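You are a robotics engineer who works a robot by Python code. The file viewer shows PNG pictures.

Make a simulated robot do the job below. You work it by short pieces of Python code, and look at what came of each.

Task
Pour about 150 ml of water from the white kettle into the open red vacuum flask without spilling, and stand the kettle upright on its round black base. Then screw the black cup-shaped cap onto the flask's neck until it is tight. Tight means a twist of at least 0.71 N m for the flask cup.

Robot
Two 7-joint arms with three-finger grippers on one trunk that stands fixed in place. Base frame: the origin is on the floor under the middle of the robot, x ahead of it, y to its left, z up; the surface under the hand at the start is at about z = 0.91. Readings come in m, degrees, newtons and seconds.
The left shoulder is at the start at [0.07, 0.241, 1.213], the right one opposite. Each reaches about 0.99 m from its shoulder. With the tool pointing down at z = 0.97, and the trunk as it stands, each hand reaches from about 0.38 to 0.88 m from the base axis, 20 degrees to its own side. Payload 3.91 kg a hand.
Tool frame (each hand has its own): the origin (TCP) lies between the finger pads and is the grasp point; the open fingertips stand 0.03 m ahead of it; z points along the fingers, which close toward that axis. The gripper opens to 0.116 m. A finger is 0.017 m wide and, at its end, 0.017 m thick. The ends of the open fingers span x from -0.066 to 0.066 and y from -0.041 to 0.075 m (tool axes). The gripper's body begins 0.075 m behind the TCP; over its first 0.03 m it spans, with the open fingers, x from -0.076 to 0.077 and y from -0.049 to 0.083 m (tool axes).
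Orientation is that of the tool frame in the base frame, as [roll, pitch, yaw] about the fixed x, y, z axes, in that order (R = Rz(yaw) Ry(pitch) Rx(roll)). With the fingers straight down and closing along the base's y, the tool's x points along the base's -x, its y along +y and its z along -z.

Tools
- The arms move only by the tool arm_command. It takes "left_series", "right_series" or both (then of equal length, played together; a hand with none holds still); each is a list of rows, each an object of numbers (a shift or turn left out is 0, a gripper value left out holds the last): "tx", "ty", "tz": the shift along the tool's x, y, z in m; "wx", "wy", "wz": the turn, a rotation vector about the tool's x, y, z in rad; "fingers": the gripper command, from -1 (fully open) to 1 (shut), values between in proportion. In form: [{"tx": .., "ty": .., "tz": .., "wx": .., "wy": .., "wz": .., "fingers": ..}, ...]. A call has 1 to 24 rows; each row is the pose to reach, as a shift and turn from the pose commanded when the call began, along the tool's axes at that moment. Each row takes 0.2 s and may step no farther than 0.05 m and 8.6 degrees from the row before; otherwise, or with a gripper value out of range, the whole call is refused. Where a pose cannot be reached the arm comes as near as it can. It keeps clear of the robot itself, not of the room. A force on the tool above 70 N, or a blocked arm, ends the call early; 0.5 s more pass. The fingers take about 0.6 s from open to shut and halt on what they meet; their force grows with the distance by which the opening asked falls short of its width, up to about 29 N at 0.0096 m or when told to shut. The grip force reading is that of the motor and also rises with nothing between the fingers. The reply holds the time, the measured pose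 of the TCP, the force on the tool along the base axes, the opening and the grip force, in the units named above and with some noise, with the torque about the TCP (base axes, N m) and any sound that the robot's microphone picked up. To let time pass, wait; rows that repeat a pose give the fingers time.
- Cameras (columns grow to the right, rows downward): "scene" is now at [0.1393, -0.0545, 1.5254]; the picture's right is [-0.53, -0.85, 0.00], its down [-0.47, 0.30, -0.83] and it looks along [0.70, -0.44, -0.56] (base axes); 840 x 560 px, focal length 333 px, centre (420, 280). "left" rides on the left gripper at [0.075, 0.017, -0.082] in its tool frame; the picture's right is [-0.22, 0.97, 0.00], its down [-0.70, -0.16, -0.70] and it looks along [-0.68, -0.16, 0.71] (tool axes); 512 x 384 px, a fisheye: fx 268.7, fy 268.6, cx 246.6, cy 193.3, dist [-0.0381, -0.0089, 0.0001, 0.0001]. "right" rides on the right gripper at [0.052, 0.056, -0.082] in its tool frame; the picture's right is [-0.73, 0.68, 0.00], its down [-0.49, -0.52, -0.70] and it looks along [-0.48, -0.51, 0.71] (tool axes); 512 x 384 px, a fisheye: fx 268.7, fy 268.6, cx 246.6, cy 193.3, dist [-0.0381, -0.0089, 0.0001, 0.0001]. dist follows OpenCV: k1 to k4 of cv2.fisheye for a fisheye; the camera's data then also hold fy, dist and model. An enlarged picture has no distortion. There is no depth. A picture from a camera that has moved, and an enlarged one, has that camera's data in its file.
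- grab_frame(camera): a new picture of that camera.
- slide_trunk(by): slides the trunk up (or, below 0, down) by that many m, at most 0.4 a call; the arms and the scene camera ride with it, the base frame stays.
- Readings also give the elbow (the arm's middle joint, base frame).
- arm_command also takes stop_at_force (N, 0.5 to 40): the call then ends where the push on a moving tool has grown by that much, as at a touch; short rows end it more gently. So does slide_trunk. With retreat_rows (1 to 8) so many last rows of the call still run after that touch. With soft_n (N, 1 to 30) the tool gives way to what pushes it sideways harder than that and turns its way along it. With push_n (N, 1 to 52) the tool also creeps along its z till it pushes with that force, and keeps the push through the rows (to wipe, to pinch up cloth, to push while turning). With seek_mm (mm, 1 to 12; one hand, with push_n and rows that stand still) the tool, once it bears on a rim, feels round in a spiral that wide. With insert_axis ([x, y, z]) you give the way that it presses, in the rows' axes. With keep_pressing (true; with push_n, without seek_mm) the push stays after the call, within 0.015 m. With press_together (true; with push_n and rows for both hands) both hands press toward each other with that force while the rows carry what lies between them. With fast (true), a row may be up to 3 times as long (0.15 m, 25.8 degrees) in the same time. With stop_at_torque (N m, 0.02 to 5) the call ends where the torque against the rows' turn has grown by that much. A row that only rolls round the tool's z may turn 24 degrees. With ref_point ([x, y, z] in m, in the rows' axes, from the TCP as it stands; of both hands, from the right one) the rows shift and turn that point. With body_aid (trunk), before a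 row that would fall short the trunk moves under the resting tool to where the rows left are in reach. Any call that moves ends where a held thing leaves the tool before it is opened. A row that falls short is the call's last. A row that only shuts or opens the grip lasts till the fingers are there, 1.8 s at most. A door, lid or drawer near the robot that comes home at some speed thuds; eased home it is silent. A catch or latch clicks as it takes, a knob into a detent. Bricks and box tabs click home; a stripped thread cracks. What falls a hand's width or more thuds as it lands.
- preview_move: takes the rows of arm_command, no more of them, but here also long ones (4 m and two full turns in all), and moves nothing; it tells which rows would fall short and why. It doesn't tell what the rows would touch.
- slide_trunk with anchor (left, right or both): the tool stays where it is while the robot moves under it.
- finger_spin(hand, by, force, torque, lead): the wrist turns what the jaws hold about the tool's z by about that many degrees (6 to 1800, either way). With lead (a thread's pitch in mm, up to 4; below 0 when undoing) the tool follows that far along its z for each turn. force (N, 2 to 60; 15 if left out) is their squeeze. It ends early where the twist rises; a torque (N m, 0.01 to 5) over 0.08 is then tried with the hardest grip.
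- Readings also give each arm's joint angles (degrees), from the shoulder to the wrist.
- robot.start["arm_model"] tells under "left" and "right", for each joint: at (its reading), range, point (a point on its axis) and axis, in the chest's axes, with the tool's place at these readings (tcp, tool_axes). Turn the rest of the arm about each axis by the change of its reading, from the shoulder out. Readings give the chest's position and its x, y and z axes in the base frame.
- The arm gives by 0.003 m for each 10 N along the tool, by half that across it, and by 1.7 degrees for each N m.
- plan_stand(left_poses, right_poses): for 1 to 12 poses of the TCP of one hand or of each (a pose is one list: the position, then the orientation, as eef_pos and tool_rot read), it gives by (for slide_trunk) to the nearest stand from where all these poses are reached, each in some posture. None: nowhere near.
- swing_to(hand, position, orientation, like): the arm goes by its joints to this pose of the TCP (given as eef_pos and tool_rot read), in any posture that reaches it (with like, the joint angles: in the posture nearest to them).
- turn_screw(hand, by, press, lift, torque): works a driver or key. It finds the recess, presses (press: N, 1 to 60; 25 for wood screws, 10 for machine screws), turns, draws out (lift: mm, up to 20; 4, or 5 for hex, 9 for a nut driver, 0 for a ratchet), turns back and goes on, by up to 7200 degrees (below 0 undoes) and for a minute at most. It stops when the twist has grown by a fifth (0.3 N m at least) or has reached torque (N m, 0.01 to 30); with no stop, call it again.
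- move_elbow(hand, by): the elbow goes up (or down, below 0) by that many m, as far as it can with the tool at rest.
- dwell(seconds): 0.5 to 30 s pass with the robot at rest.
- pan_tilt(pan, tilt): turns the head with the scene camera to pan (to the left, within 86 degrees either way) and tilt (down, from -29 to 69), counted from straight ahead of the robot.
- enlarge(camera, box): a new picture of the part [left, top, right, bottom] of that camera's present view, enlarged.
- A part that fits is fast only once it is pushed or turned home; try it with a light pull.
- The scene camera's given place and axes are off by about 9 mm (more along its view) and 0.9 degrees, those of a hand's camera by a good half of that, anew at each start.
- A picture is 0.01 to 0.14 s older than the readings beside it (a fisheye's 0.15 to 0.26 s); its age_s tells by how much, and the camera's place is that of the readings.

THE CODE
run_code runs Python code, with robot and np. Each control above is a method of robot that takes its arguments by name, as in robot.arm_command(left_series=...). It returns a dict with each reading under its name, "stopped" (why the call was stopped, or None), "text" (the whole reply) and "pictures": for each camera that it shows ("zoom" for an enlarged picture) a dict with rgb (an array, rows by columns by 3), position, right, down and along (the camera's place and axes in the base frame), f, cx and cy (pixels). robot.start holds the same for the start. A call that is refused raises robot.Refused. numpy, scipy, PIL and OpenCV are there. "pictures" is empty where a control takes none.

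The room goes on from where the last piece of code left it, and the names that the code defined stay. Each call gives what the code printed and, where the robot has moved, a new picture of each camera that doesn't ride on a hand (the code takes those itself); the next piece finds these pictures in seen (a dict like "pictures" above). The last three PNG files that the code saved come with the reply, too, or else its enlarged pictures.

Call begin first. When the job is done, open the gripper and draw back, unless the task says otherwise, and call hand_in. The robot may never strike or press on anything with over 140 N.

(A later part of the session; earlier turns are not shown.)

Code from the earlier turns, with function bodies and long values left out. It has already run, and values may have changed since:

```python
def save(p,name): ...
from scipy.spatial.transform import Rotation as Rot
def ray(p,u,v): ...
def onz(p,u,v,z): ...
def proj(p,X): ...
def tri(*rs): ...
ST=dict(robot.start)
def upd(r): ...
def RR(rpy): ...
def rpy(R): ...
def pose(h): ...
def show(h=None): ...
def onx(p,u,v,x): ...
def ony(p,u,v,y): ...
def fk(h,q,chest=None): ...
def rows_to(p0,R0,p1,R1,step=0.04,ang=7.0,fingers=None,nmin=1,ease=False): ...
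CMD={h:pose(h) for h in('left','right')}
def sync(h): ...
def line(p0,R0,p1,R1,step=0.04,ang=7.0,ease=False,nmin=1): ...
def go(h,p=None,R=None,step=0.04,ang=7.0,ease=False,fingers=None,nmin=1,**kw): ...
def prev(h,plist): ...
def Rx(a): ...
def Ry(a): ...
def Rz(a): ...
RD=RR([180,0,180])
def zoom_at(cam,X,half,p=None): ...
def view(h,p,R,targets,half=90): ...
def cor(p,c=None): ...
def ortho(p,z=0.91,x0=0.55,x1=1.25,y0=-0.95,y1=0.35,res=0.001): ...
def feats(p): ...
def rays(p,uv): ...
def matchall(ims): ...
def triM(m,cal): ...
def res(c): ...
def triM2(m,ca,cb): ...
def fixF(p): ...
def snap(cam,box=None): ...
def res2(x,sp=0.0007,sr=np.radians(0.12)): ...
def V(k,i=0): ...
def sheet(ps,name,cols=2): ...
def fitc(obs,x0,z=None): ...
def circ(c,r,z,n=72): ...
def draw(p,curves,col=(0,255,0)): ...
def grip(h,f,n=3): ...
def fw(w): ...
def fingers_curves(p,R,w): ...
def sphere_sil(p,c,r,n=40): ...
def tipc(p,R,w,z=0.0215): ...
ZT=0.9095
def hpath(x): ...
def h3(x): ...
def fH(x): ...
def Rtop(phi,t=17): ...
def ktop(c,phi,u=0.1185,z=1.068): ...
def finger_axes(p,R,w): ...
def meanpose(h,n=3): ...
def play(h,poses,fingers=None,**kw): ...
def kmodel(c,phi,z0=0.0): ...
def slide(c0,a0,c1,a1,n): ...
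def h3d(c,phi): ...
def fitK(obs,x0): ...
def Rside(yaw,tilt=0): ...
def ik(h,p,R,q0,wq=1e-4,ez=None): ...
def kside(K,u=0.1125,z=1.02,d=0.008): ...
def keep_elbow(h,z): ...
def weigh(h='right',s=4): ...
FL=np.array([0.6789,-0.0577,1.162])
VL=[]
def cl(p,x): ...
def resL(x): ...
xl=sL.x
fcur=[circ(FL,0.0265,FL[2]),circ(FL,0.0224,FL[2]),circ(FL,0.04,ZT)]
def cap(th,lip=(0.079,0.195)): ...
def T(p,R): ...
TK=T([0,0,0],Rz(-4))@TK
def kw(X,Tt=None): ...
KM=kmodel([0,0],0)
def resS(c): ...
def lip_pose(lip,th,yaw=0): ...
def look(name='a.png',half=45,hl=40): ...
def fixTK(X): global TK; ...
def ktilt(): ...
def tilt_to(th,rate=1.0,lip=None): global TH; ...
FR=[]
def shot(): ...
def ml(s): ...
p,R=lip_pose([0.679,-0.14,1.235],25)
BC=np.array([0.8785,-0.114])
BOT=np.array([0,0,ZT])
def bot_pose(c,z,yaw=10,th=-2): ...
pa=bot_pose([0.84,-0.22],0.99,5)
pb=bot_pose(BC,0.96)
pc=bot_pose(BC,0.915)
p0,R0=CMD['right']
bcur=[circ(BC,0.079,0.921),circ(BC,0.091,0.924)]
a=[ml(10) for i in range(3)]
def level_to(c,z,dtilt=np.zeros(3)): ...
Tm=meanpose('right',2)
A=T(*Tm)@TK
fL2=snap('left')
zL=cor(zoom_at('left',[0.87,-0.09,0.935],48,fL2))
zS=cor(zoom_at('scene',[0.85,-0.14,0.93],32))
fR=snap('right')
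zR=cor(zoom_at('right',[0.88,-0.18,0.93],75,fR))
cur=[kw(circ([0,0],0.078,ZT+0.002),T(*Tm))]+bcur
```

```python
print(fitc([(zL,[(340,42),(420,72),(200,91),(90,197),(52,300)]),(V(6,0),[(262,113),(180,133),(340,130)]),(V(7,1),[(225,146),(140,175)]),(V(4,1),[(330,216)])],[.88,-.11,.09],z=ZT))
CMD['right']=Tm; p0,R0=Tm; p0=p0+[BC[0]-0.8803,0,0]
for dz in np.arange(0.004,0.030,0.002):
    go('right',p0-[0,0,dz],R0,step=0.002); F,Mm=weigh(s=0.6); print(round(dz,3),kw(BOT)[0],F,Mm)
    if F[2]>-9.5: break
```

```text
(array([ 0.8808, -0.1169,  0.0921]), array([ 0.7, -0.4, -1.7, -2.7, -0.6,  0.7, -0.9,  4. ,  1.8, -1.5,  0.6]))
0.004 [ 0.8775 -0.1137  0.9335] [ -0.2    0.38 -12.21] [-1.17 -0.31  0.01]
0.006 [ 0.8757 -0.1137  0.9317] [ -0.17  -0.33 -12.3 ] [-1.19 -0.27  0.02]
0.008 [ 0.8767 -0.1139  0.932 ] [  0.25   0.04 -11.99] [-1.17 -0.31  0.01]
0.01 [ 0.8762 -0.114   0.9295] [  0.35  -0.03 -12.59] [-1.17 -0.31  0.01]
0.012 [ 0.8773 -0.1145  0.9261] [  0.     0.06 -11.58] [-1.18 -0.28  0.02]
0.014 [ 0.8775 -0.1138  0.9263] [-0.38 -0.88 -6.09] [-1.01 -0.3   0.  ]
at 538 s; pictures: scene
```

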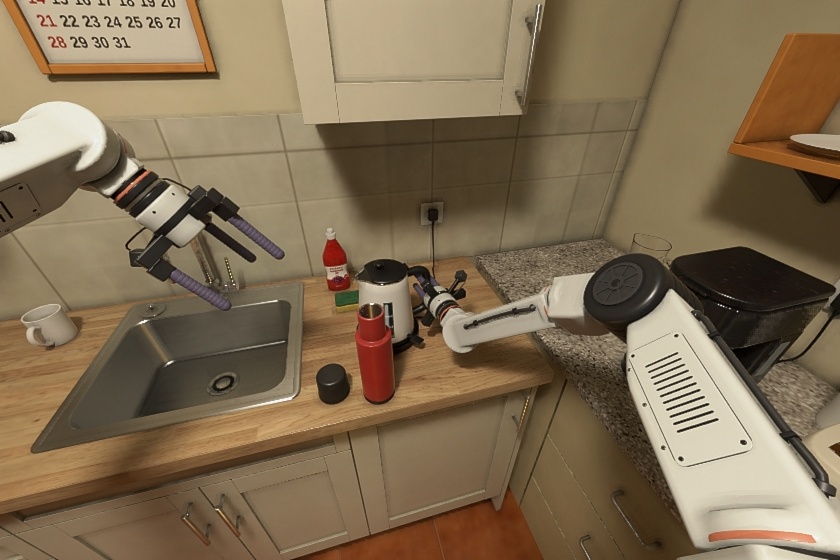

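```python
def baselook():
    fL2=snap('left'); zL=cor(zoom_at('left',[0.87,-0.09,0.935],48,fL2)); zS=cor(zoom_at('scene',[0.85,-0.14,0.93],32))
    a=np.asarray(zL['rgb']).astype(float); b=np.asarray(zS['rgb']).astype(float)
    g=lambda a:(255*(a/255)**0.6).astype('uint8')
    sheet([g(a),g(b)[24:536,300:812]],'a.png'); return zL,zS
zL,zS=baselook(); show('right')
```

```text
right t 537.8 pos [0.9035, -0.224, 1.0554] rot [90.8, -88.8, 99.1] F [0.8, -1.3, -5.1] M [-1.01, -0.3, 0.0] w 0.0357 gf 25.1 q [101.6, 26.1, 33.6, 74.7, -45.5, 55.7, 144.3] elb [0.4066, -0.3866, 1.3175] stop None
at 538 s; pictures: a.png
```

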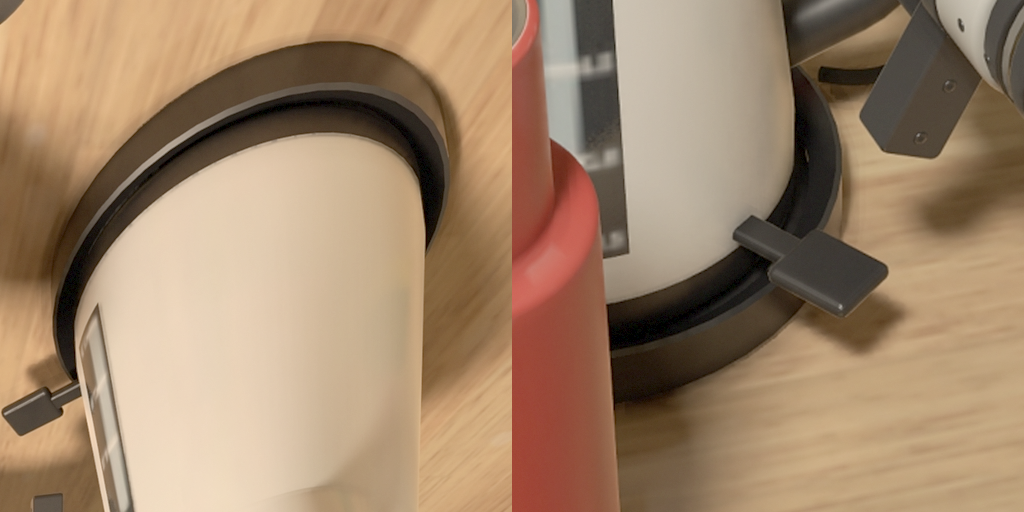

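```python
for i in range(6):
    F,Mm=weigh(s=0.8); p,R=CMD['right']; mz=Mm@R[:,2]; print(i,F,round(mz,2),kw(BOT)[0],round(ktilt(),1))
    if abs(mz)<0.3 and abs(F[2])<3: break
    dth=np.clip(mz*0.9,-0.7,0.7); dz=np.clip(F[2]*0.00015,-0.001,0.001)
    go('right',p+[0,0,dz],R@Rz(dth))
for w in (0.030,0.034,0.038,0.044): grip('right',fw(w),3); print(w,ST['right_grip_width'],ST['right_contact_force'],ST['right_moment'])
print(weigh(s=1)); zL,zS=baselook(); save(snap('right'),'b.png')
```

```text
0 [-0.05 -1.41 -4.54] -1.08 [ 0.877  -0.1139  0.9262] -0.3
1 [ 0.29 -0.31 -2.42] -0.77 [ 0.8765 -0.1156  0.925 ] 0.3
2 [-0.85  1.68 -2.93] -0.52 [ 0.8763 -0.1156  0.925 ] 0.4
3 [-0.09  2.07  0.47] -0.39 [ 0.8762 -0.1157  0.9255] 0.5
4 [-0.18  1.48  1.74] -0.29 [ 0.8766 -0.1161  0.925 ] 0.8
0.03 0.0357 [0.7, 0.4, -9.9] [-1.11, -0.28, 0.01]
0.034 0.0373 [0.5, 0.0, -9.3] [-0.94, -0.32, 0.01]
0.038 0.0388 [1.9, 0.3, -0.4] [-0.08, 0.02, 0.0]
0.044 0.044 [-0.2, -0.5, -0.9] [0.0, -0.02, -0.01]
(array([ 0.24, -0.14, -0.06]), array([-0.02, -0.02,  0.01]))
at 550 s; pictures: scene, a.png, b.png
```

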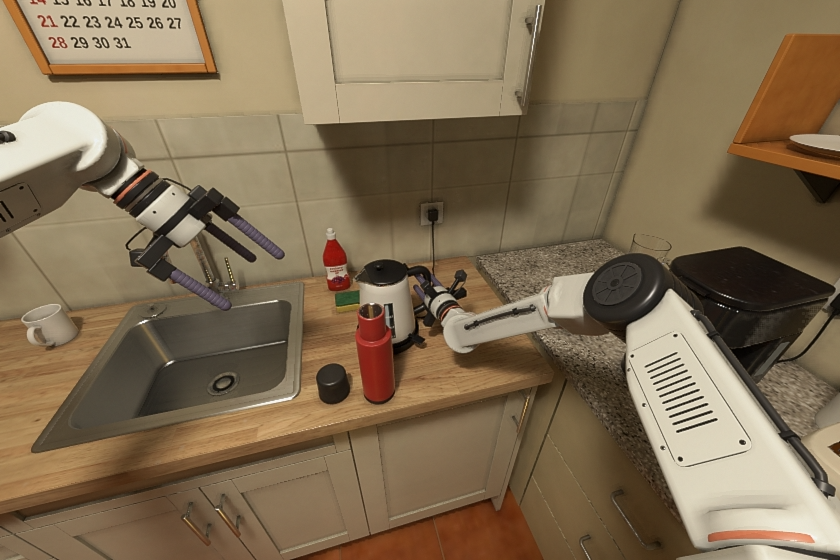

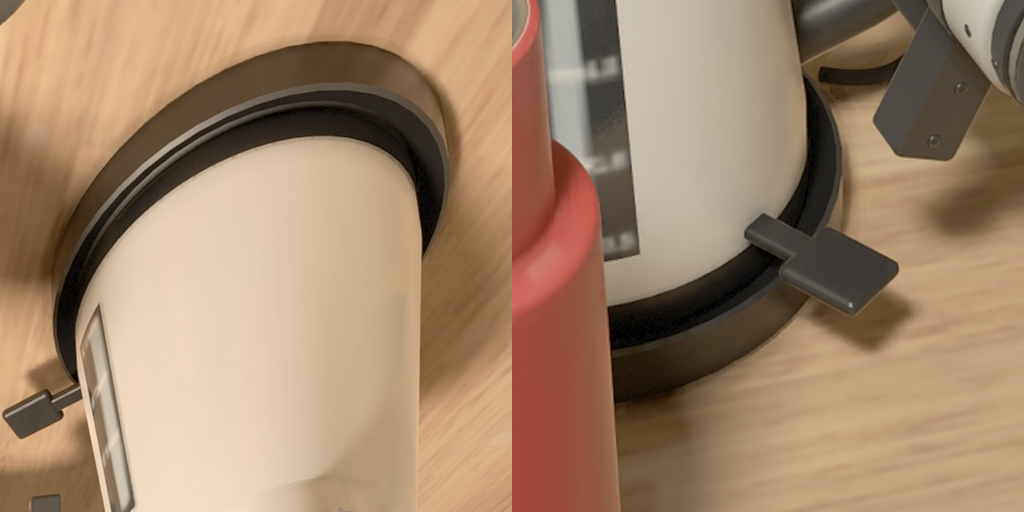

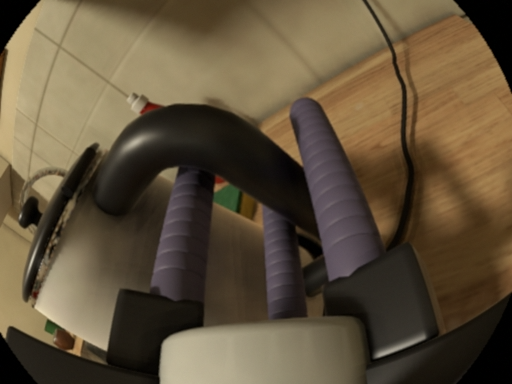

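```python
CMD['right']=meanpose('right',2); p,R=CMD['right']; print(p)
go('right',p+[0,0,-0.007]-R[:,1]*0.001,R,step=0.002); grip('right',fw(0.05),2)
go('right',p+[0,0,-0.012]-R[:,1]*0.0015,R,step=0.002); grip('right',fw(0.056),2); print(weigh(s=0.6))
p,R=CMD['right']
go('right',p-R[:,2]*0.055,R,step=0.005,stop_at_force=4); show('right')
go('right',p-R[:,2]*0.11+[0,-0.03,0.01],R,step=0.01); upd(robot.dwell(seconds=0.5)); show('right')
f=snap('right'); zR=cor(zoom_at('right',[0.88,-0.15,0.97],100,f)); save(zR,'b.png')
zL,zS=baselook()
```

```text
[ 0.9017 -0.2258  1.0542]
(array([-0.22,  0.01,  0.48]), array([-0.01,  0.  ,  0.02]))
right t 558.7 pos [0.8483, -0.2324, 1.0403] rot [95.5, -86.2, 94.8] F [-0.1, 0.0, -0.3] M [-0.02, -0.02, -0.01] w 0.056 gf 0.1 q [104.3, 30.5, 30.8, 86.2, -48.5, 63.7, 136.5] elb [0.396, -0.4158, 1.3282] stop None
right t 561.1 pos [0.7927, -0.2719, 1.0511] rot [95.0, -86.0, 95.2] F [0.0, -0.9, -0.6] M [0.01, -0.03, 0.02] w 0.056 gf 0.0 q [110.0, 39.3, 26.9, 97.8, -54.1, 67.2, 133.6] elb [0.3604, -0.4638, 1.3507] stop None
at 561 s; pictures: scene, b.png, a.png
```

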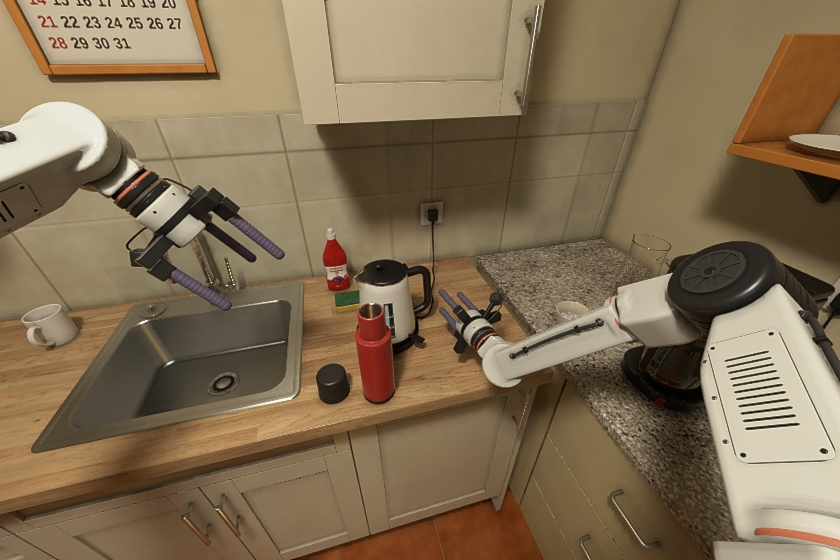

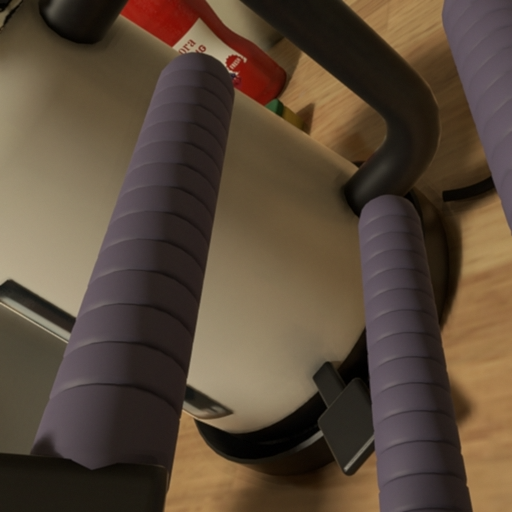

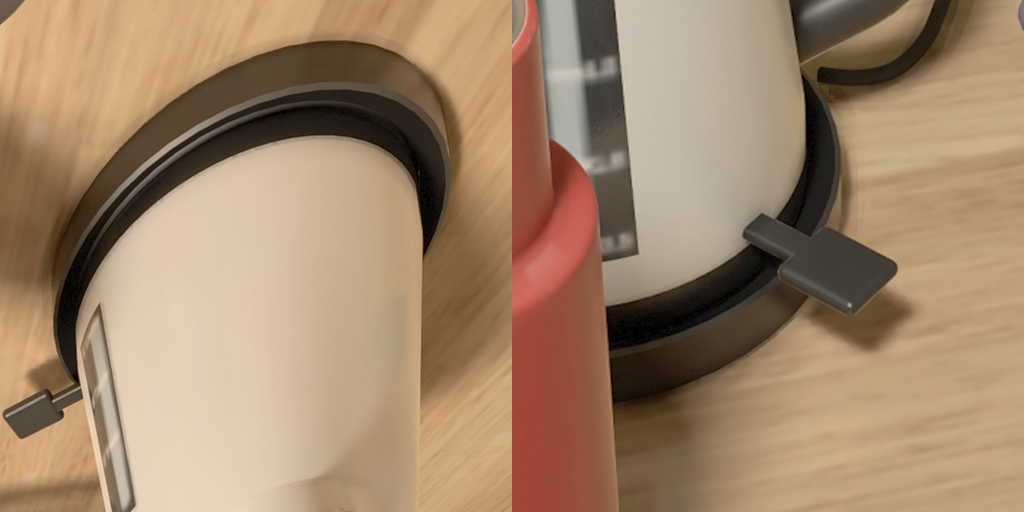

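```python
def VLc(k,i): return cor(VL[k][1][i],xl[:6]+xl[6+6*k:12+6*k])
a,b=VLc(1,0),VLc(0,0)
cb=fitc([(a,[(255,139),(200,158),(310,160),(172,210),(338,205)]),(b,[(325,188),(380,210),(399,260),(280,210)]),(V(5,0),[(146,234),(108,250)])],[.71,.04,.033],z=ZT); print('cap bottom',cb)
ct=fitc([(a,[(168,286),(339,288),(254,367),(195,346),(315,345)]),(b,[(254,292),(322,365),(387,298),(273,344),(370,343)]),(V(5,0),[(89,318),(142,376),(196,325)])],[.71,.04,.03,.96]); print('cap top',ct)
# flask silhouettes: distance of the rays from the flask's axis
def axd(p,u,v,c=FL):
    o,d=ray(p,u,v); t=((c[:2]-o[:2])@d[:2])/(d[:2]@d[:2]); X=o+t*d; n=np.array([-d[1],d[0]])/np.hypot(*d[:2]); return round(float((X[:2]-c[:2])@n),4),round(float(X[2]),3)
fL2=snap('left'); zF=cor(zoom_at('left',[0.679,-0.058,1.05],62,fL2)); zF2=cor(zoom_at('scene',[0.679,-0.058,1.05],56))
im=np.asarray(zF['rgb']).astype(float); red=(im[...,0]>1.9*im[...,1])&(im[...,0]>70)
for v in range(60,500,20):
    xs=np.where(red[v])[0]; xs=xs[(xs>150)&(xs<380)]
    if len(xs)>10: 
        l,r_=axd(zF,xs.min()-0.5,v),axd(zF,xs.max()+0.5,v); print(v,l,r_,round(l[0]-r_[0],4))
sheet([zF,zF2['rgb'][24:536,164:676]],'a.png')
```

```text
cap bottom (array([0.7097, 0.0487, 0.0371]), array([-0.3, -0.1, -0.6, -0.4, -0.2,  0.1,  1.2,  0.2, -0.5,  0.7, -0.1]))
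cap top (array([0.7093, 0.0477, 0.034 , 0.9674]), array([-0.5,  0.3,  0.1, -0. ,  0.8, -1.2,  0.2,  1.4,  0.5, -1.3, -0.9,
        0.2,  0.6]))
60 (-0.0368, 0.95) (0.0391, 0.953) -0.0759
80 (-0.0371, 0.96) (0.0393, 0.963) -0.0764
100 (-0.0369, 0.97) (0.0391, 0.974) -0.076
120 (-0.0372, 0.981) (0.0389, 0.984) -0.0761
140 (-0.037, 0.991) (0.0387, 0.993) -0.0757
160 (-0.0368, 1.001) (0.0385, 1.003) -0.0753
180 (-0.0371, 1.01) (0.0387, 1.013) -0.0758
200 (-0.0369, 1.02) (0.0385, 1.023) -0.0754
220 (-0.0372, 1.03) (0.0383, 1.032) -0.0755
240 (-0.037, 1.039) (0.0385, 1.042) -0.0755
260 (-0.0373, 1.049) (0.0384, 1.051) -0.0757
280 (-0.0371, 1.058) (0.0386, 1.06) -0.0757
300 (-0.0369, 1.068) (0.0384, 1.07) -0.0753
320 (-0.0372, 1.077) (0.0386, 1.079) -0.0758
340 (-0.037, 1.086) (0.0384, 1.088) -0.0754
360 (-0.0373, 1.095) (0.0386, 1.097) -0.0759
380 (-0.0363, 1.104) (0.0368, 1.105) -0.0731
400 (-0.0318, 1.112) (0.0312, 1.113) -0.063
420 (-0.0273, 1.12) (0.0279, 1.121) -0.0552
440 (-0.0271, 1.129) (0.0277, 1.13) -0.0548
460 (-0.0274, 1.138) (0.0276, 1.139) -0.055
480 (-0.0269, 1.146) (0.0274, 1.147) -0.0543
at 561 s; pictures: a.png
```

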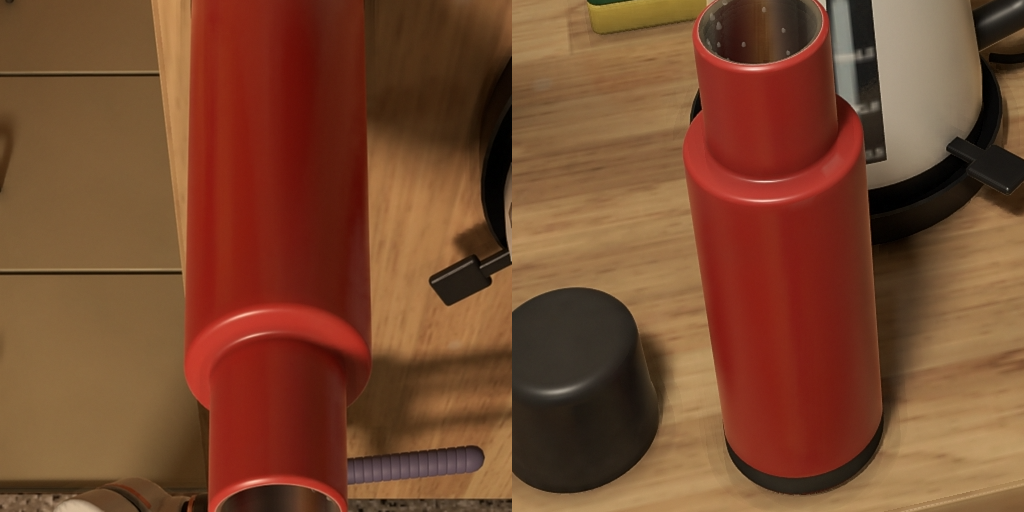

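```python
FL=np.array([0.6795,-0.0577,1.162]); CP=np.array([0.7095,0.048])
print(prev('right',[([0.62,-0.27,1.05],Rside(15)),([0.585,-0.094,1.02],Rside(30)),([0.672,-0.044,1.02],Rside(30))]))
go('right',[0.64,-0.27,1.06],Rside(15),step=0.02,ang=3); grip('right',-1); show('right')
RC=Rz(-16)@RD
print(prev('left',[([0.71,0.10,1.25],RC),([*CP,1.10],RC),([*CP,0.9565],RC),([*CP,1.23],RC),([FL[0],FL[1],1.23],RC),([FL[0],FL[1],1.15],RC)]))
CMD['left']=meanpose('left',2)
go('left',[0.715,0.09,1.25],RC,step=0.02,ang=5); grip('left',fw(0.096)); go('left',[0.715,0.075,1.12],RC,step=0.02); upd(robot.dwell(seconds=0.5)); show('left')
save(snap('scene',[200,130,460,420]),'b.png')
f=snap('left'); z=cor(zoom_at('left',[*CP,0.94],55,f))
ccur=[circ(CP,0.037,ZT),circ(CP,0.034,0.9674)]
sheet([draw(cor(f),ccur+fcur),draw(z,ccur)],'a.png')
```

```text
every row is in reach
right t 564.6 pos [0.6438, -0.2688, 1.0589] rot [98.8, -89.5, 96.0] F [0.4, 0.1, -0.8] M [0.0, 0.0, 0.0] w 0.116 gf 0.0 q [119.5, 54.7, 17.5, 123.0, -67.9, 75.5, 125.1] elb [0.2792, -0.5369, 1.358] stop None
every row is in reach
left t 573.2 pos [0.717, 0.0722, 1.1206] rot [179.8, -0.1, 164.2] F [0.3, 0.6, 0.2] M [0.0, 0.03, -0.01] w 0.0961 gf 0.1 q [119.4, 12.2, 49.0, 68.3, -23.7, -87.6, 49.1] elb [0.3992, 0.2946, 1.4361] stop None
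at 573 s; pictures: scene, b.png, a.png
```

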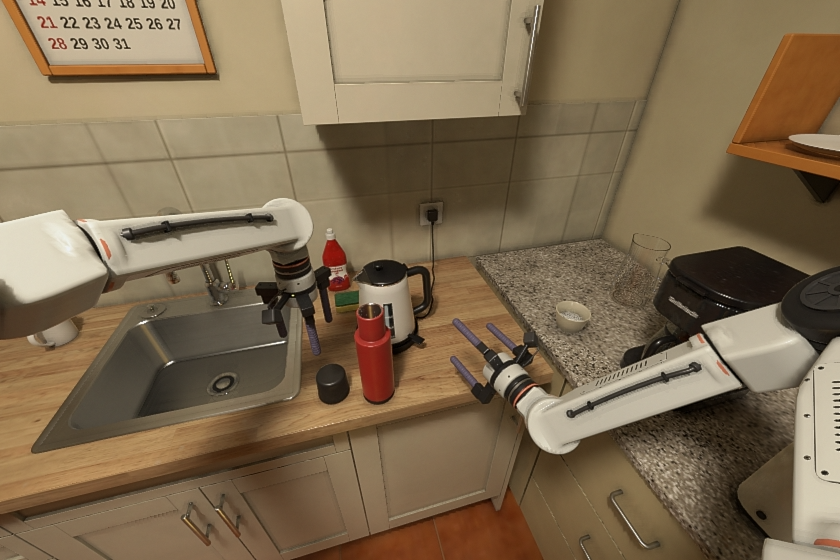

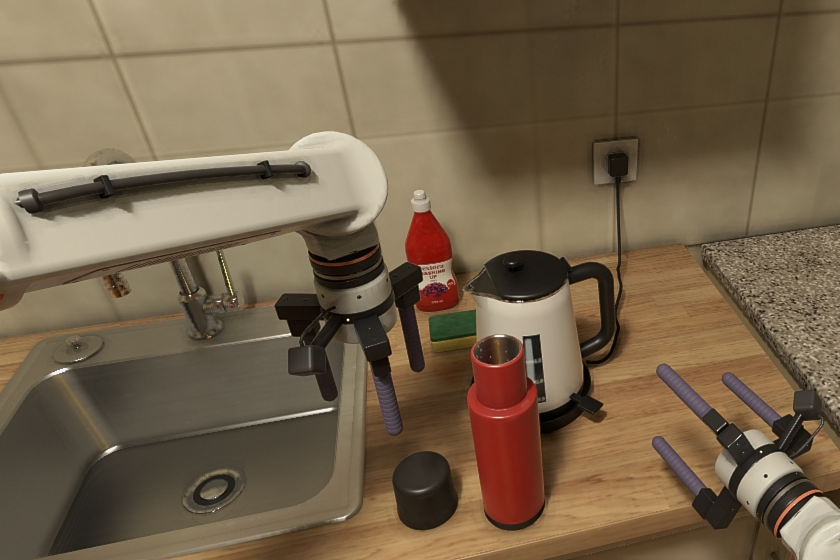

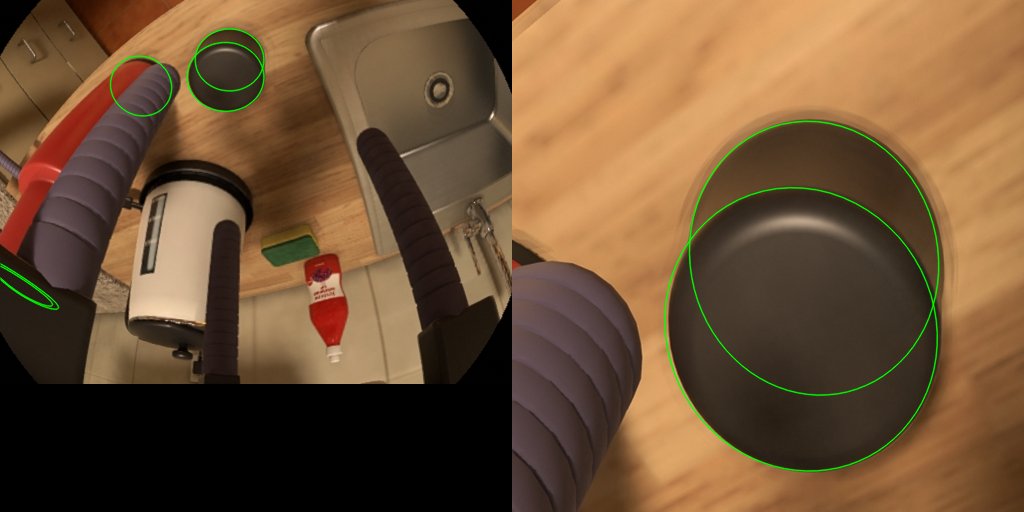

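```python
CP=np.array([0.7097,0.0487])
CMD['left']=meanpose('left',2)
go('left',[*CP,1.02],RC,step=0.012); CMD['left']=meanpose('left',2); print(CMD['left'][0]); za_=snap('scene',[260,230,420,410])
go('left',[*CP,0.9565],RC,step=0.005,stop_at_force=4); pm=meanpose('left',2); print(pm[0],rpy(pm[1]))
if np.linalg.norm(pm[0]-[*CP,0.9565])>0.001: CMD['left']=pm; go('left',[*CP,0.9565],RC); print(meanpose('left',2)[0])
for w in (0.08,0.074,0.069,0.05): grip('left',fw(w),3); print(w,ST['left_grip_width'],ST['left_gripper_force'],ST['left_contact_force'])
T_C=meanpose('left',2); show('left')
f=snap('left'); sheet([draw(cor(f),ccur)],'a.png',1); save(snap('scene',[260,260,420,420]),'b.png')
```

```text
[0.7103 0.0497 1.0204]
[0.7103 0.0479 0.957 ] [-179.8    0.1  164.2]
[0.7085 0.0485 0.9564]
0.08 0.0798 0.0 [0.4, 0.0, 0.1]
0.074 0.0741 0.2 [-0.2, 0.3, 0.2]
0.069 0.0718 9.2 [-0.8, -0.6, 0.3]
0.05 0.0711 27.4 [0.5, 0.6, 0.6]
left t 588.5 pos [0.7087, 0.0499, 0.9561] rot [179.8, -0.4, 164.1] F [0.6, 0.5, 0.0] M [-0.03, 0.0, 0.01] w 0.0711 gf 27.8 q [107.1, 7.4, 44.1, 67.2, -33.2, -71.1, 46.3] elb [0.43, 0.2672, 1.3596] stop None
at 588 s; pictures: scene, a.png, b.png
```

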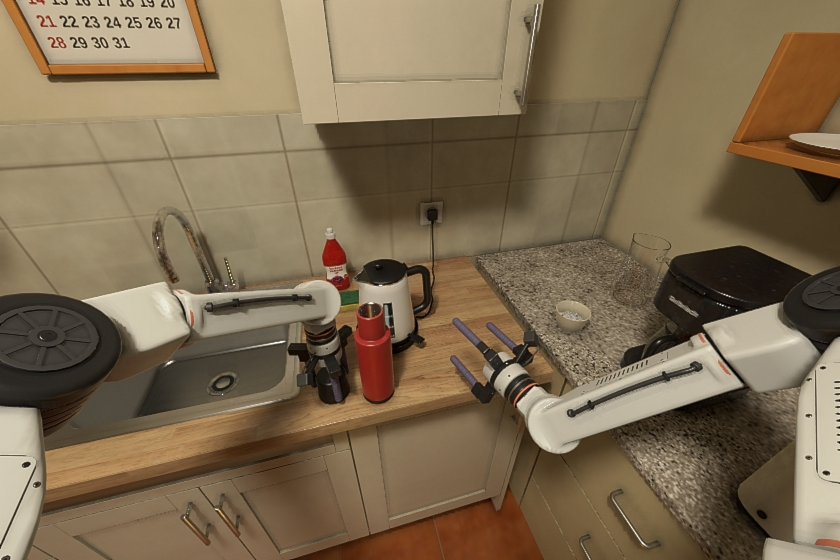

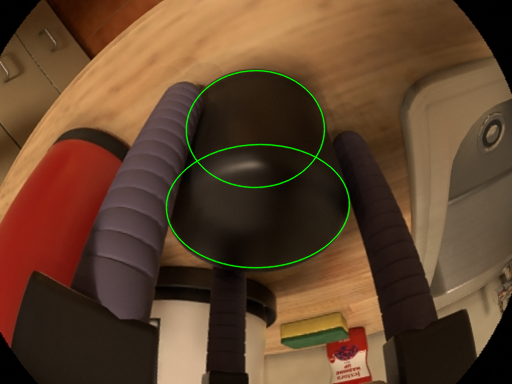

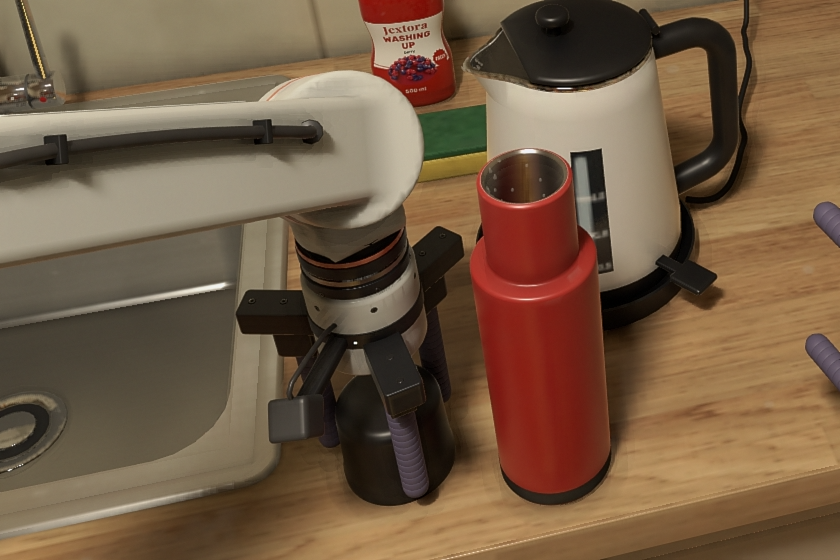

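```python
CMD['left']=T_C
go('left',[0.711,0.055,1.0],RC,step=0.008); go('left',[0.712,0.065,1.27],RC,step=0.025,ease=True); print(weigh('left',2)); show('left')
RF=Rside(30); PF=np.array([FL[0],FL[1],1.02])-RF[:,1]*0.0162; preF=PF-RF[:,2]*0.095; print(PF,preF)
CMD['right']=meanpose('right',2)
go('right',[0.595,-0.20,1.04],Rside(22),step=0.015,ang=3); show('right')
go('right',preF,RF,step=0.012,ang=3); pm=meanpose('right',2); show('right'); print(pm[0]-preF)
f=snap('right')
def cyl(c,r,zs): return [circ(c,r,z) for z in zs]
fl_cur=cyl(FL,0.0378,[ZT,1.0,1.05,1.10])+cyl(FL,0.0275,[1.16])
z=cor(zoom_at('right',[FL[0],FL[1],1.04],140,f))
sheet([draw(cor(f),fl_cur),draw(z,fl_cur)],'a.png')
```

```text
(array([-0.09, -0.1 , -0.44]), array([-0.01,  0.  ,  0.  ]))
left t 595.9 pos [0.7121, 0.0646, 1.2701] rot [179.8, 0.1, 164.0] F [0.9, 0.3, -1.0] M [-0.01, 0.0, 0.0] w 0.0711 gf 28.0 q [127.9, 9.2, 51.8, 58.8, -9.5, -106.2, 53.2] elb [0.3711, 0.276, 1.4867] stop None
[ 0.6714 -0.0437  1.02  ] [ 0.5891 -0.0912  1.02  ]
right t 599.3 pos [0.595, -0.1979, 1.0389] rot [91.6, -89.9, 110.1] F [0.6, -0.6, -0.6] M [0.03, 0.0, 0.0] w 0.116 gf 0.0 q [112.0, 51.0, 21.3, 127.8, -73.5, 81.8, 119.1] elb [0.3071, -0.5213, 1.3414] stop None
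right t 602.9 pos [0.5884, -0.0895, 1.0192] rot [-49.9, -89.8, -100.3] F [0.3, 0.0, 0.9] M [0.03, 0.03, 0.01] w 0.116 gf 0.1 q [102.6, 38.1, 30.7, 124.5, -71.5, 85.4, 115.8] elb [0.3713, -0.4558, 1.3183] stop None
[-0.0007  0.0017 -0.0008]
at 603 s; pictures: scene, a.png
```

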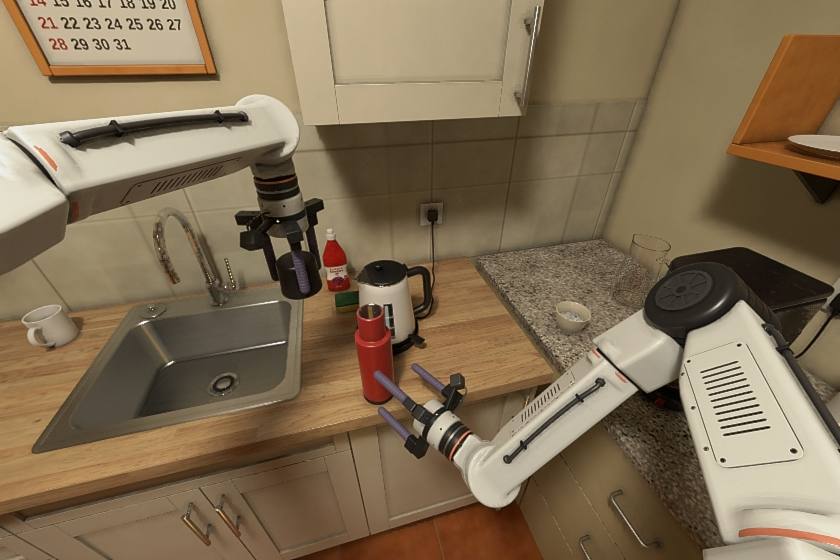

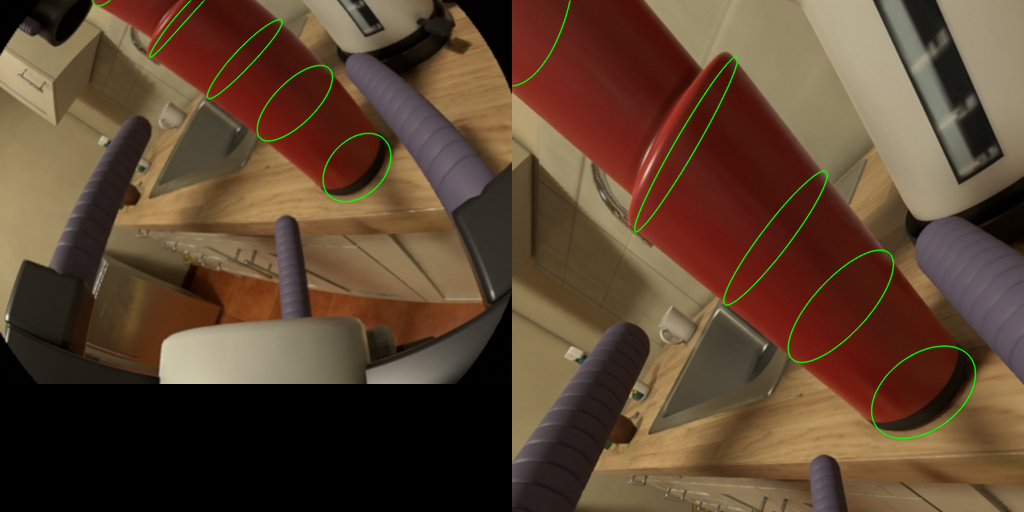

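```python
CMD['right']=pm
go('right',PF-RF[:,2]*0.052,RF,step=0.008); pm=meanpose('right',2); print(RF.T@(pm[0]-PF)); CMD['right']=pm
go('right',PF,RF,step=0.004,stop_at_force=3); pm=meanpose('right',2); print(RF.T@(pm[0]-PF),weigh(s=1))
f=snap('right'); sheet([draw(cor(f),fl_cur)],'a.png',1); save(snap('scene',[310,270,470,430]),'b.png')
```

```text
[-0.0001  0.0005 -0.0496]
[ 0.0006  0.0004 -0.0016] (array([ 0.03, -0.03,  0.17]), array([ 0.01,  0.07, -0.02]))
at 611 s; pictures: scene, a.png, b.png
```

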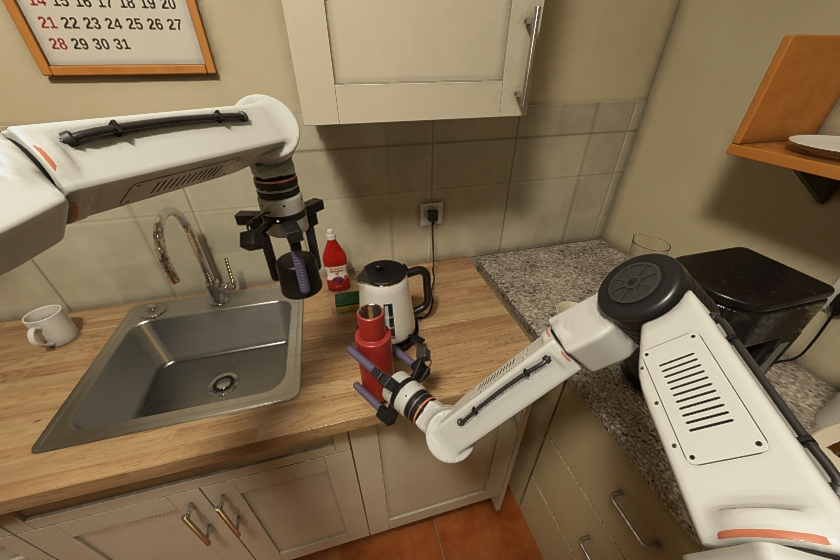

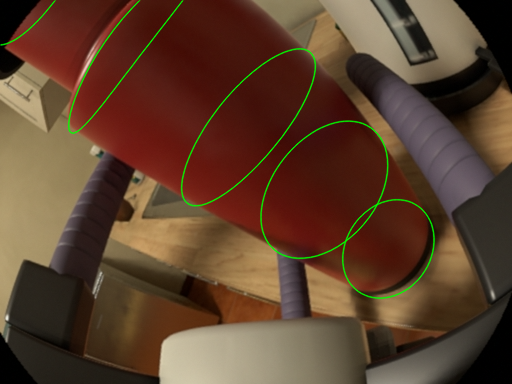

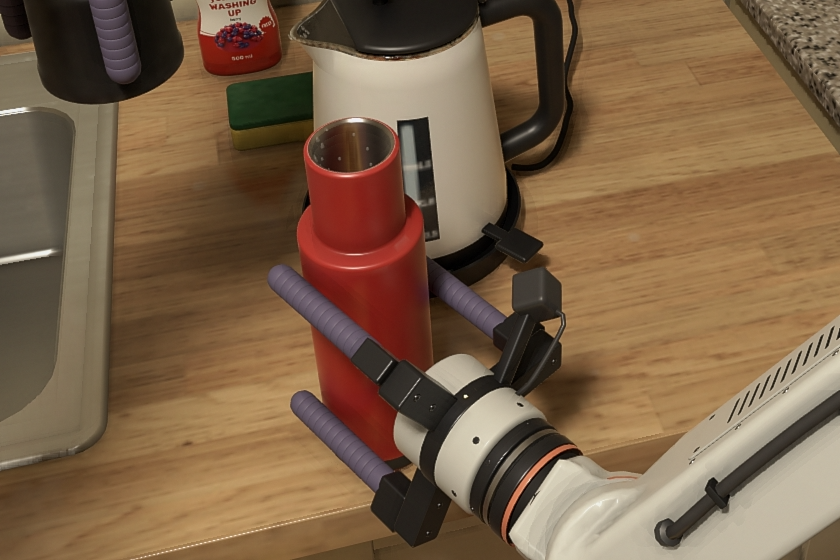

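```python
for w in (0.110,0.106,0.102,0.0): grip('right',fw(w),3); print(w,ST['right_grip_width'],ST['right_gripper_force'],ST['right_contact_force'],ST['right_moment'])
print(weigh(s=1)); pr,Rr=meanpose('right',2); r_=ST['right_grip_width']/2+0.0085
fc=pr+Rr[:,1]*(r_/4); print('flask centre from grip',fc,'axis',Rr[:,0])
RS=Rz(60)@RD
print(prev('left',[([FL[0],FL[1],1.25],RS),([FL[0],FL[1],1.155],RS),([FL[0],FL[1],1.155],Rz(-40)@RD),([FL[0],FL[1],1.155],Rz(-140)@RD)]))
CMD['left']=meanpose('left',2)
go('left',[FL[0],FL[1],1.26],RS,step=0.015,ang=5); pm=meanpose('left',2); CMD['left']=pm; go('left',[FL[0],FL[1],1.225],RS,step=0.006); pm=meanpose('left',3); show('left'); print(pm[0],rpy(pm[1]))
f=snap('left'); z=cor(zoom_at('left',[FL[0],FL[1],1.165],85,f))
capc=lambda p,R:[circ([0,0],0.037,0.047)@R.T+p]
ncur=[circ(FL,0.0275,1.159),circ(FL,0.0275,1.112),circ(FL,0.0378,1.10)]
zs=cor(zoom_at('scene',[FL[0],FL[1],1.17],45))
sheet([draw(z,capc(*pm)+ncur),draw(zs,capc(*pm)+ncur)[24:536,164:676]],'a.png')
```

```text
0.11 0.1102 0.0 [-0.8, 0.3, 0.1] [-0.02, 0.0, 0.02]
0.106 0.1061 0.0 [0.6, -0.1, 0.1] [-0.01, 0.0, 0.01]
0.102 0.1046 8.1 [-0.7, -0.9, 0.2] [0.09, 0.14, -0.01]
0.0 0.104 27.7 [0.8, 0.3, 0.4] [0.08, 0.1, 0.01]
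(array([ 0.58, -0.56,  1.22]), array([ 0.13,  0.11, -0.01]))
flask centre from grip [ 0.6773 -0.0575  1.0207] axis [ 0.0011 -0.0024  1.    ]
every row is in reach
left t 625.8 pos [0.6784, -0.0568, 1.226] rot [-179.8, -0.1, -120.1] F [1.2, 0.2, -0.4] M [-0.04, 0.01, -0.02] w 0.0711 gf 27.6 q [133.4, -9.2, 35.6, 58.7, 7.9, -92.9, 123.6] elb [0.3521, 0.1642, 1.5065] stop None
[ 0.6785 -0.0568  1.226 ] [-179.8   -0.1 -120.1]
at 626 s; pictures: scene, a.png
```

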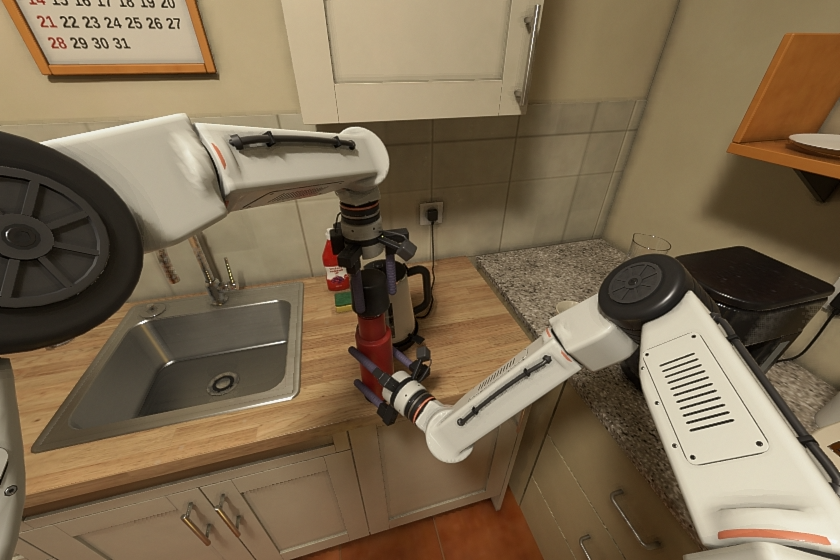

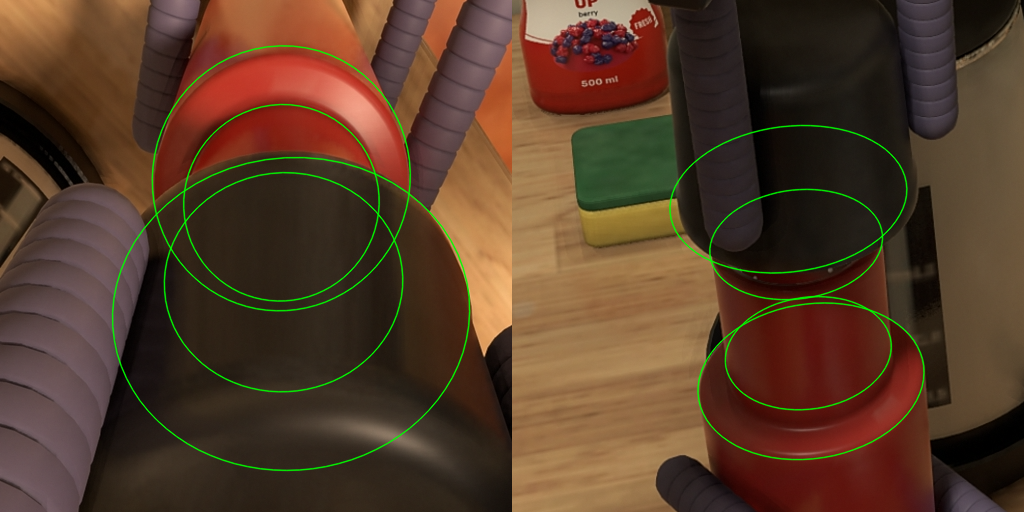

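```python
CMD['left']=pm
AX=np.array([0.6785,-0.0570])
r=go('left',[*AX,1.195],RS,step=0.003,stop_at_force=4); print(weigh('left',1)); show('left')
if not r['stopped']:
    r=go('left',[*AX,1.150],RS,step=0.002,stop_at_force=4); print(weigh('left',1)); show('left'); show('right')
pm=pose('left')
f=snap('left'); z=cor(zoom_at('left',[FL[0],FL[1],1.13],85,f)); zs=cor(zoom_at('scene',[FL[0],FL[1],1.14],45))
sheet([z,zs['rgb'][24:536,164:676]],'a.png')
```

```text
NOTE ["stopped in row 8 (left hand): the force on the tool changed by as much as was asked; the commanded pose now lies on the row's line, as far along as the tool got"]
STOPPED stopped in row 8 (left hand): the force on the tool changed by as much as was asked; the commanded pose now lies on the row's line, as far along as the tool got
(array([ 0.43, -0.1 , -0.09]), array([-0.04, -0.02,  0.  ]))
left t 628.9 pos [0.6774, -0.0582, 1.2104] rot [179.9, 0.3, -120.0] F [1.3, 0.0, 0.1] M [-0.04, -0.02, 0.0] w 0.0711 gf 27.4 q [133.0, -9.7, 34.8, 60.1, 6.8, -90.5, 122.9] elb [0.3534, 0.1589, 1.5024] stop None
at 629 s; pictures: scene, a.png
```

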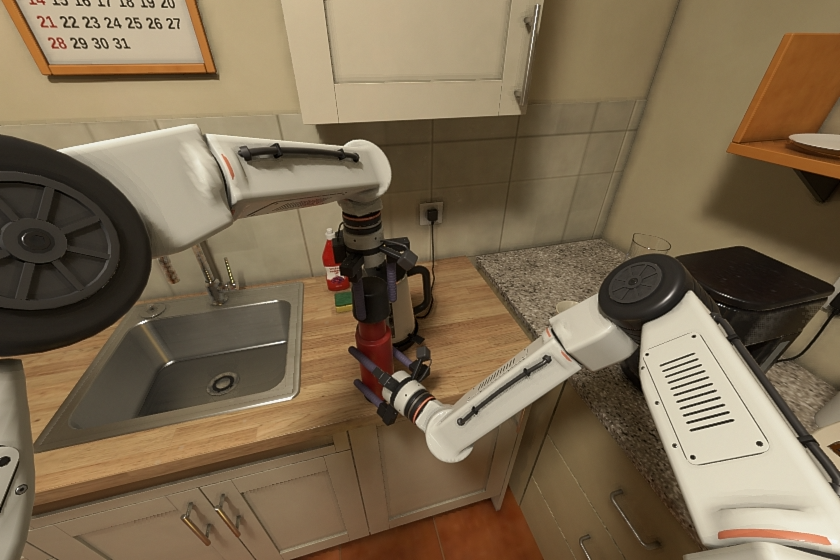

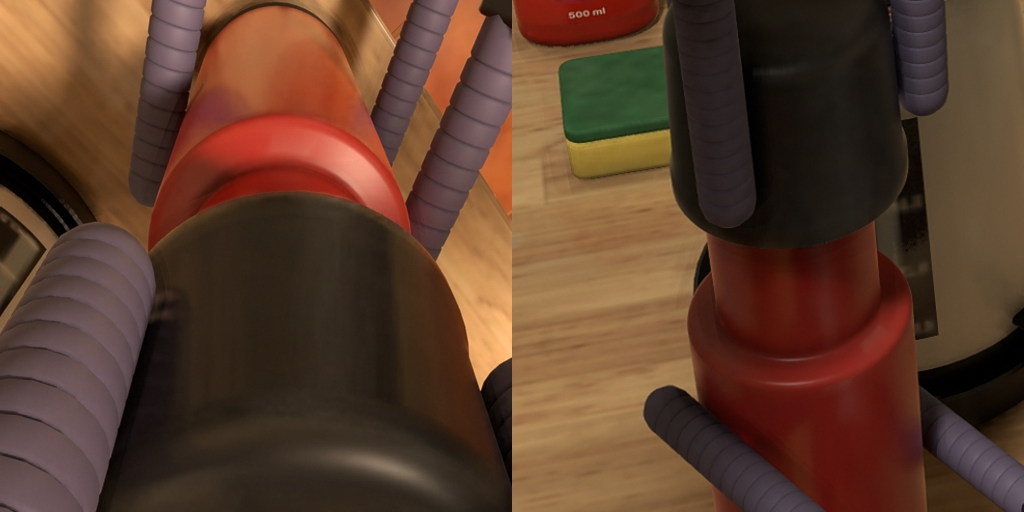

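```python
CMD['left']=meanpose('left',2)
go('left',[0.6793,-0.0576,1.213],RS,step=0.002); pm=meanpose('left',2); print(pm[0],rpy(pm[1]))
r=upd(robot.arm_command(left_series=[{}]*6,push_n=8,seek_mm=4)); print(r['text']); sync('left')
f=snap('left'); z=cor(zoom_at('left',[FL[0],FL[1],1.13],85,f)); zs=cor(zoom_at('scene',[FL[0],FL[1],1.14],45))
sheet([z,zs['rgb'][24:536,164:676]],'a.png')
```

```text
[ 0.6788 -0.0566  1.2109] [ 179.85   -0.1  -120.1 ]
time_s: 652.2
left_eef_pos: [0.6795, -0.0552, 1.1588]
left_tool_rot: [-179.9, -0.1, -119.7]
left_contact_force: [1.0, 0.0, 7.6]
left_mean force: [0.31, 0.63, 6.13]
left_moment: [0.06, 0.04, -0.11]
left_grip_width: 0.0711
left_gripper_force: 27.5
left_joint angles: [131.3, -11.1, 30.9, 63.3, 6.6, -82.5, 118.8]
left_elbow: [0.3613, 0.1544, 1.4936]
right_eef_pos: [0.669, -0.0448, 1.02]
right_tool_rot: [-112.7, -89.6, -36.9]
right_contact_force: [-0.3, 0.1, -0.5]
right_mean force: [0.03, -0.23, 0.09]
right_moment: [-0.01, 0.08, 0.05]
right_grip_width: 0.104
right_gripper_force: 27.8
right_joint angles: [101.9, 29.1, 35.9, 111.6, -61.9, 77.1, 124.0]
right_elbow: [0.4011, -0.4034, 1.3196]
left joints allow a turn about the tool's z of: [350.0, -50.0]
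the left tool went since the first touch: [0.0002, 0.0005, -0.0001]
trunk travel left (down, up): [-0.812, 0.028]
chest position: [0.006, -0.0004, 1.2749]
chest axes: [[1.0, 0.0, -0.0042], [0.0, 1.0, 0.001], [0.0042, -0.001, 1.0]]
head pan, tilt: [-15.0, 33.0]
at 652 s; pictures: scene, a.png
```

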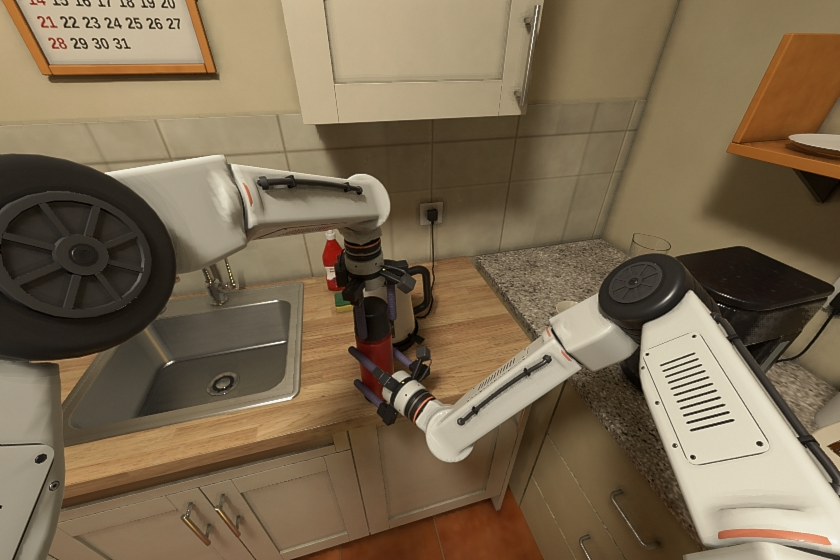

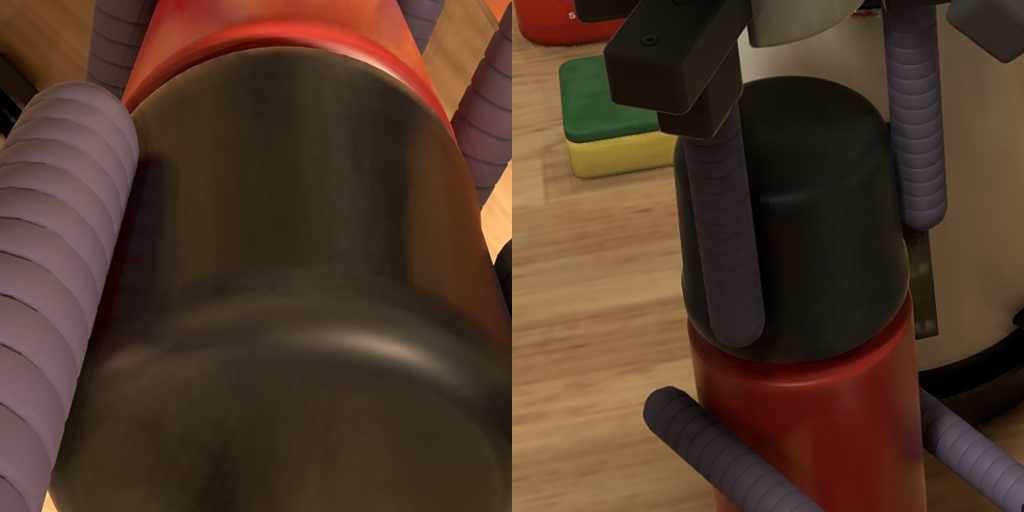

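```python
TOT=0
def yawL():
    R=pose('left')[1]; return np.degrees(np.arctan2(R[1,0],R[0,0]))
def turn(deg,step=8,torque=0.4,push=6):
    global TOT
    n=int(np.ceil(abs(deg)/step)); y0=yawL()
    rows=[{'wz':float(np.radians(deg*(i+1)/n))} for i in range(n)]
    kw_=dict(stop_at_torque=torque)
    if push: kw_['push_n']=push
    r=upd(robot.arm_command(left_series=rows,**kw_)); sync('left')
    d=(y0-yawL()+90)%360-90; TOT+=d
    print('turned',round(d,1),'total',round(TOT,1),'pos',ST['left_eef_pos'],'F',ST['left_contact_force'],'ML',ST['left_moment'],'MR',ST['right_moment'],'FR',ST['right_contact_force'],'q7',ST['left_joint angles'][6],'|',r['stopped'],[l for l in r['text'].split('\n') if l.split(':')[0] not in robot.start and 'allow' not in l])
    return r
for i in range(4):
    r=turn(64)
    if r['stopped']: break
f=snap('left'); z=cor(zoom_at('left',[FL[0],FL[1],1.13],85,f)); zs=cor(zoom_at('scene',[FL[0],FL[1],1.14],45))
sheet([z,zs['rgb'][24:536,164:676]],'a.png')
```

```text
turned 64.2 total 64.2 pos [0.6804, -0.0563, 1.1588] F [1.2, -0.6, 5.2] ML [0.03, 0.08, 0.08] MR [-0.08, 0.0, -0.08] FR [-1.4, 0.8, -0.8] q7 63.5 | None []
turned 63.9 total 128.1 pos [0.6799, -0.0554, 1.1584] F [2.8, -0.9, 5.6] ML [0.15, -0.15, 0.05] MR [-0.17, -0.05, -0.06] FR [-1.8, 1.9, -0.2] q7 7.8 | None []
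turned 63.8 total 191.9 pos [0.6789, -0.055, 1.1564] F [1.8, -1.4, 6.4] ML [0.01, -0.09, 0.09] MR [-0.16, -0.11, -0.11] FR [-1.2, 1.5, -0.2] q7 -48.7 | None []
turned 64.3 total 256.2 pos [0.6805, -0.0567, 1.1559] F [1.3, -1.1, 5.2] ML [0.04, -0.2, 0.06] MR [-0.06, 0.14, -0.11] FR [-0.5, 0.5, 0.5] q7 -106.7 | None []
at 661 s; pictures: scene, a.png
```

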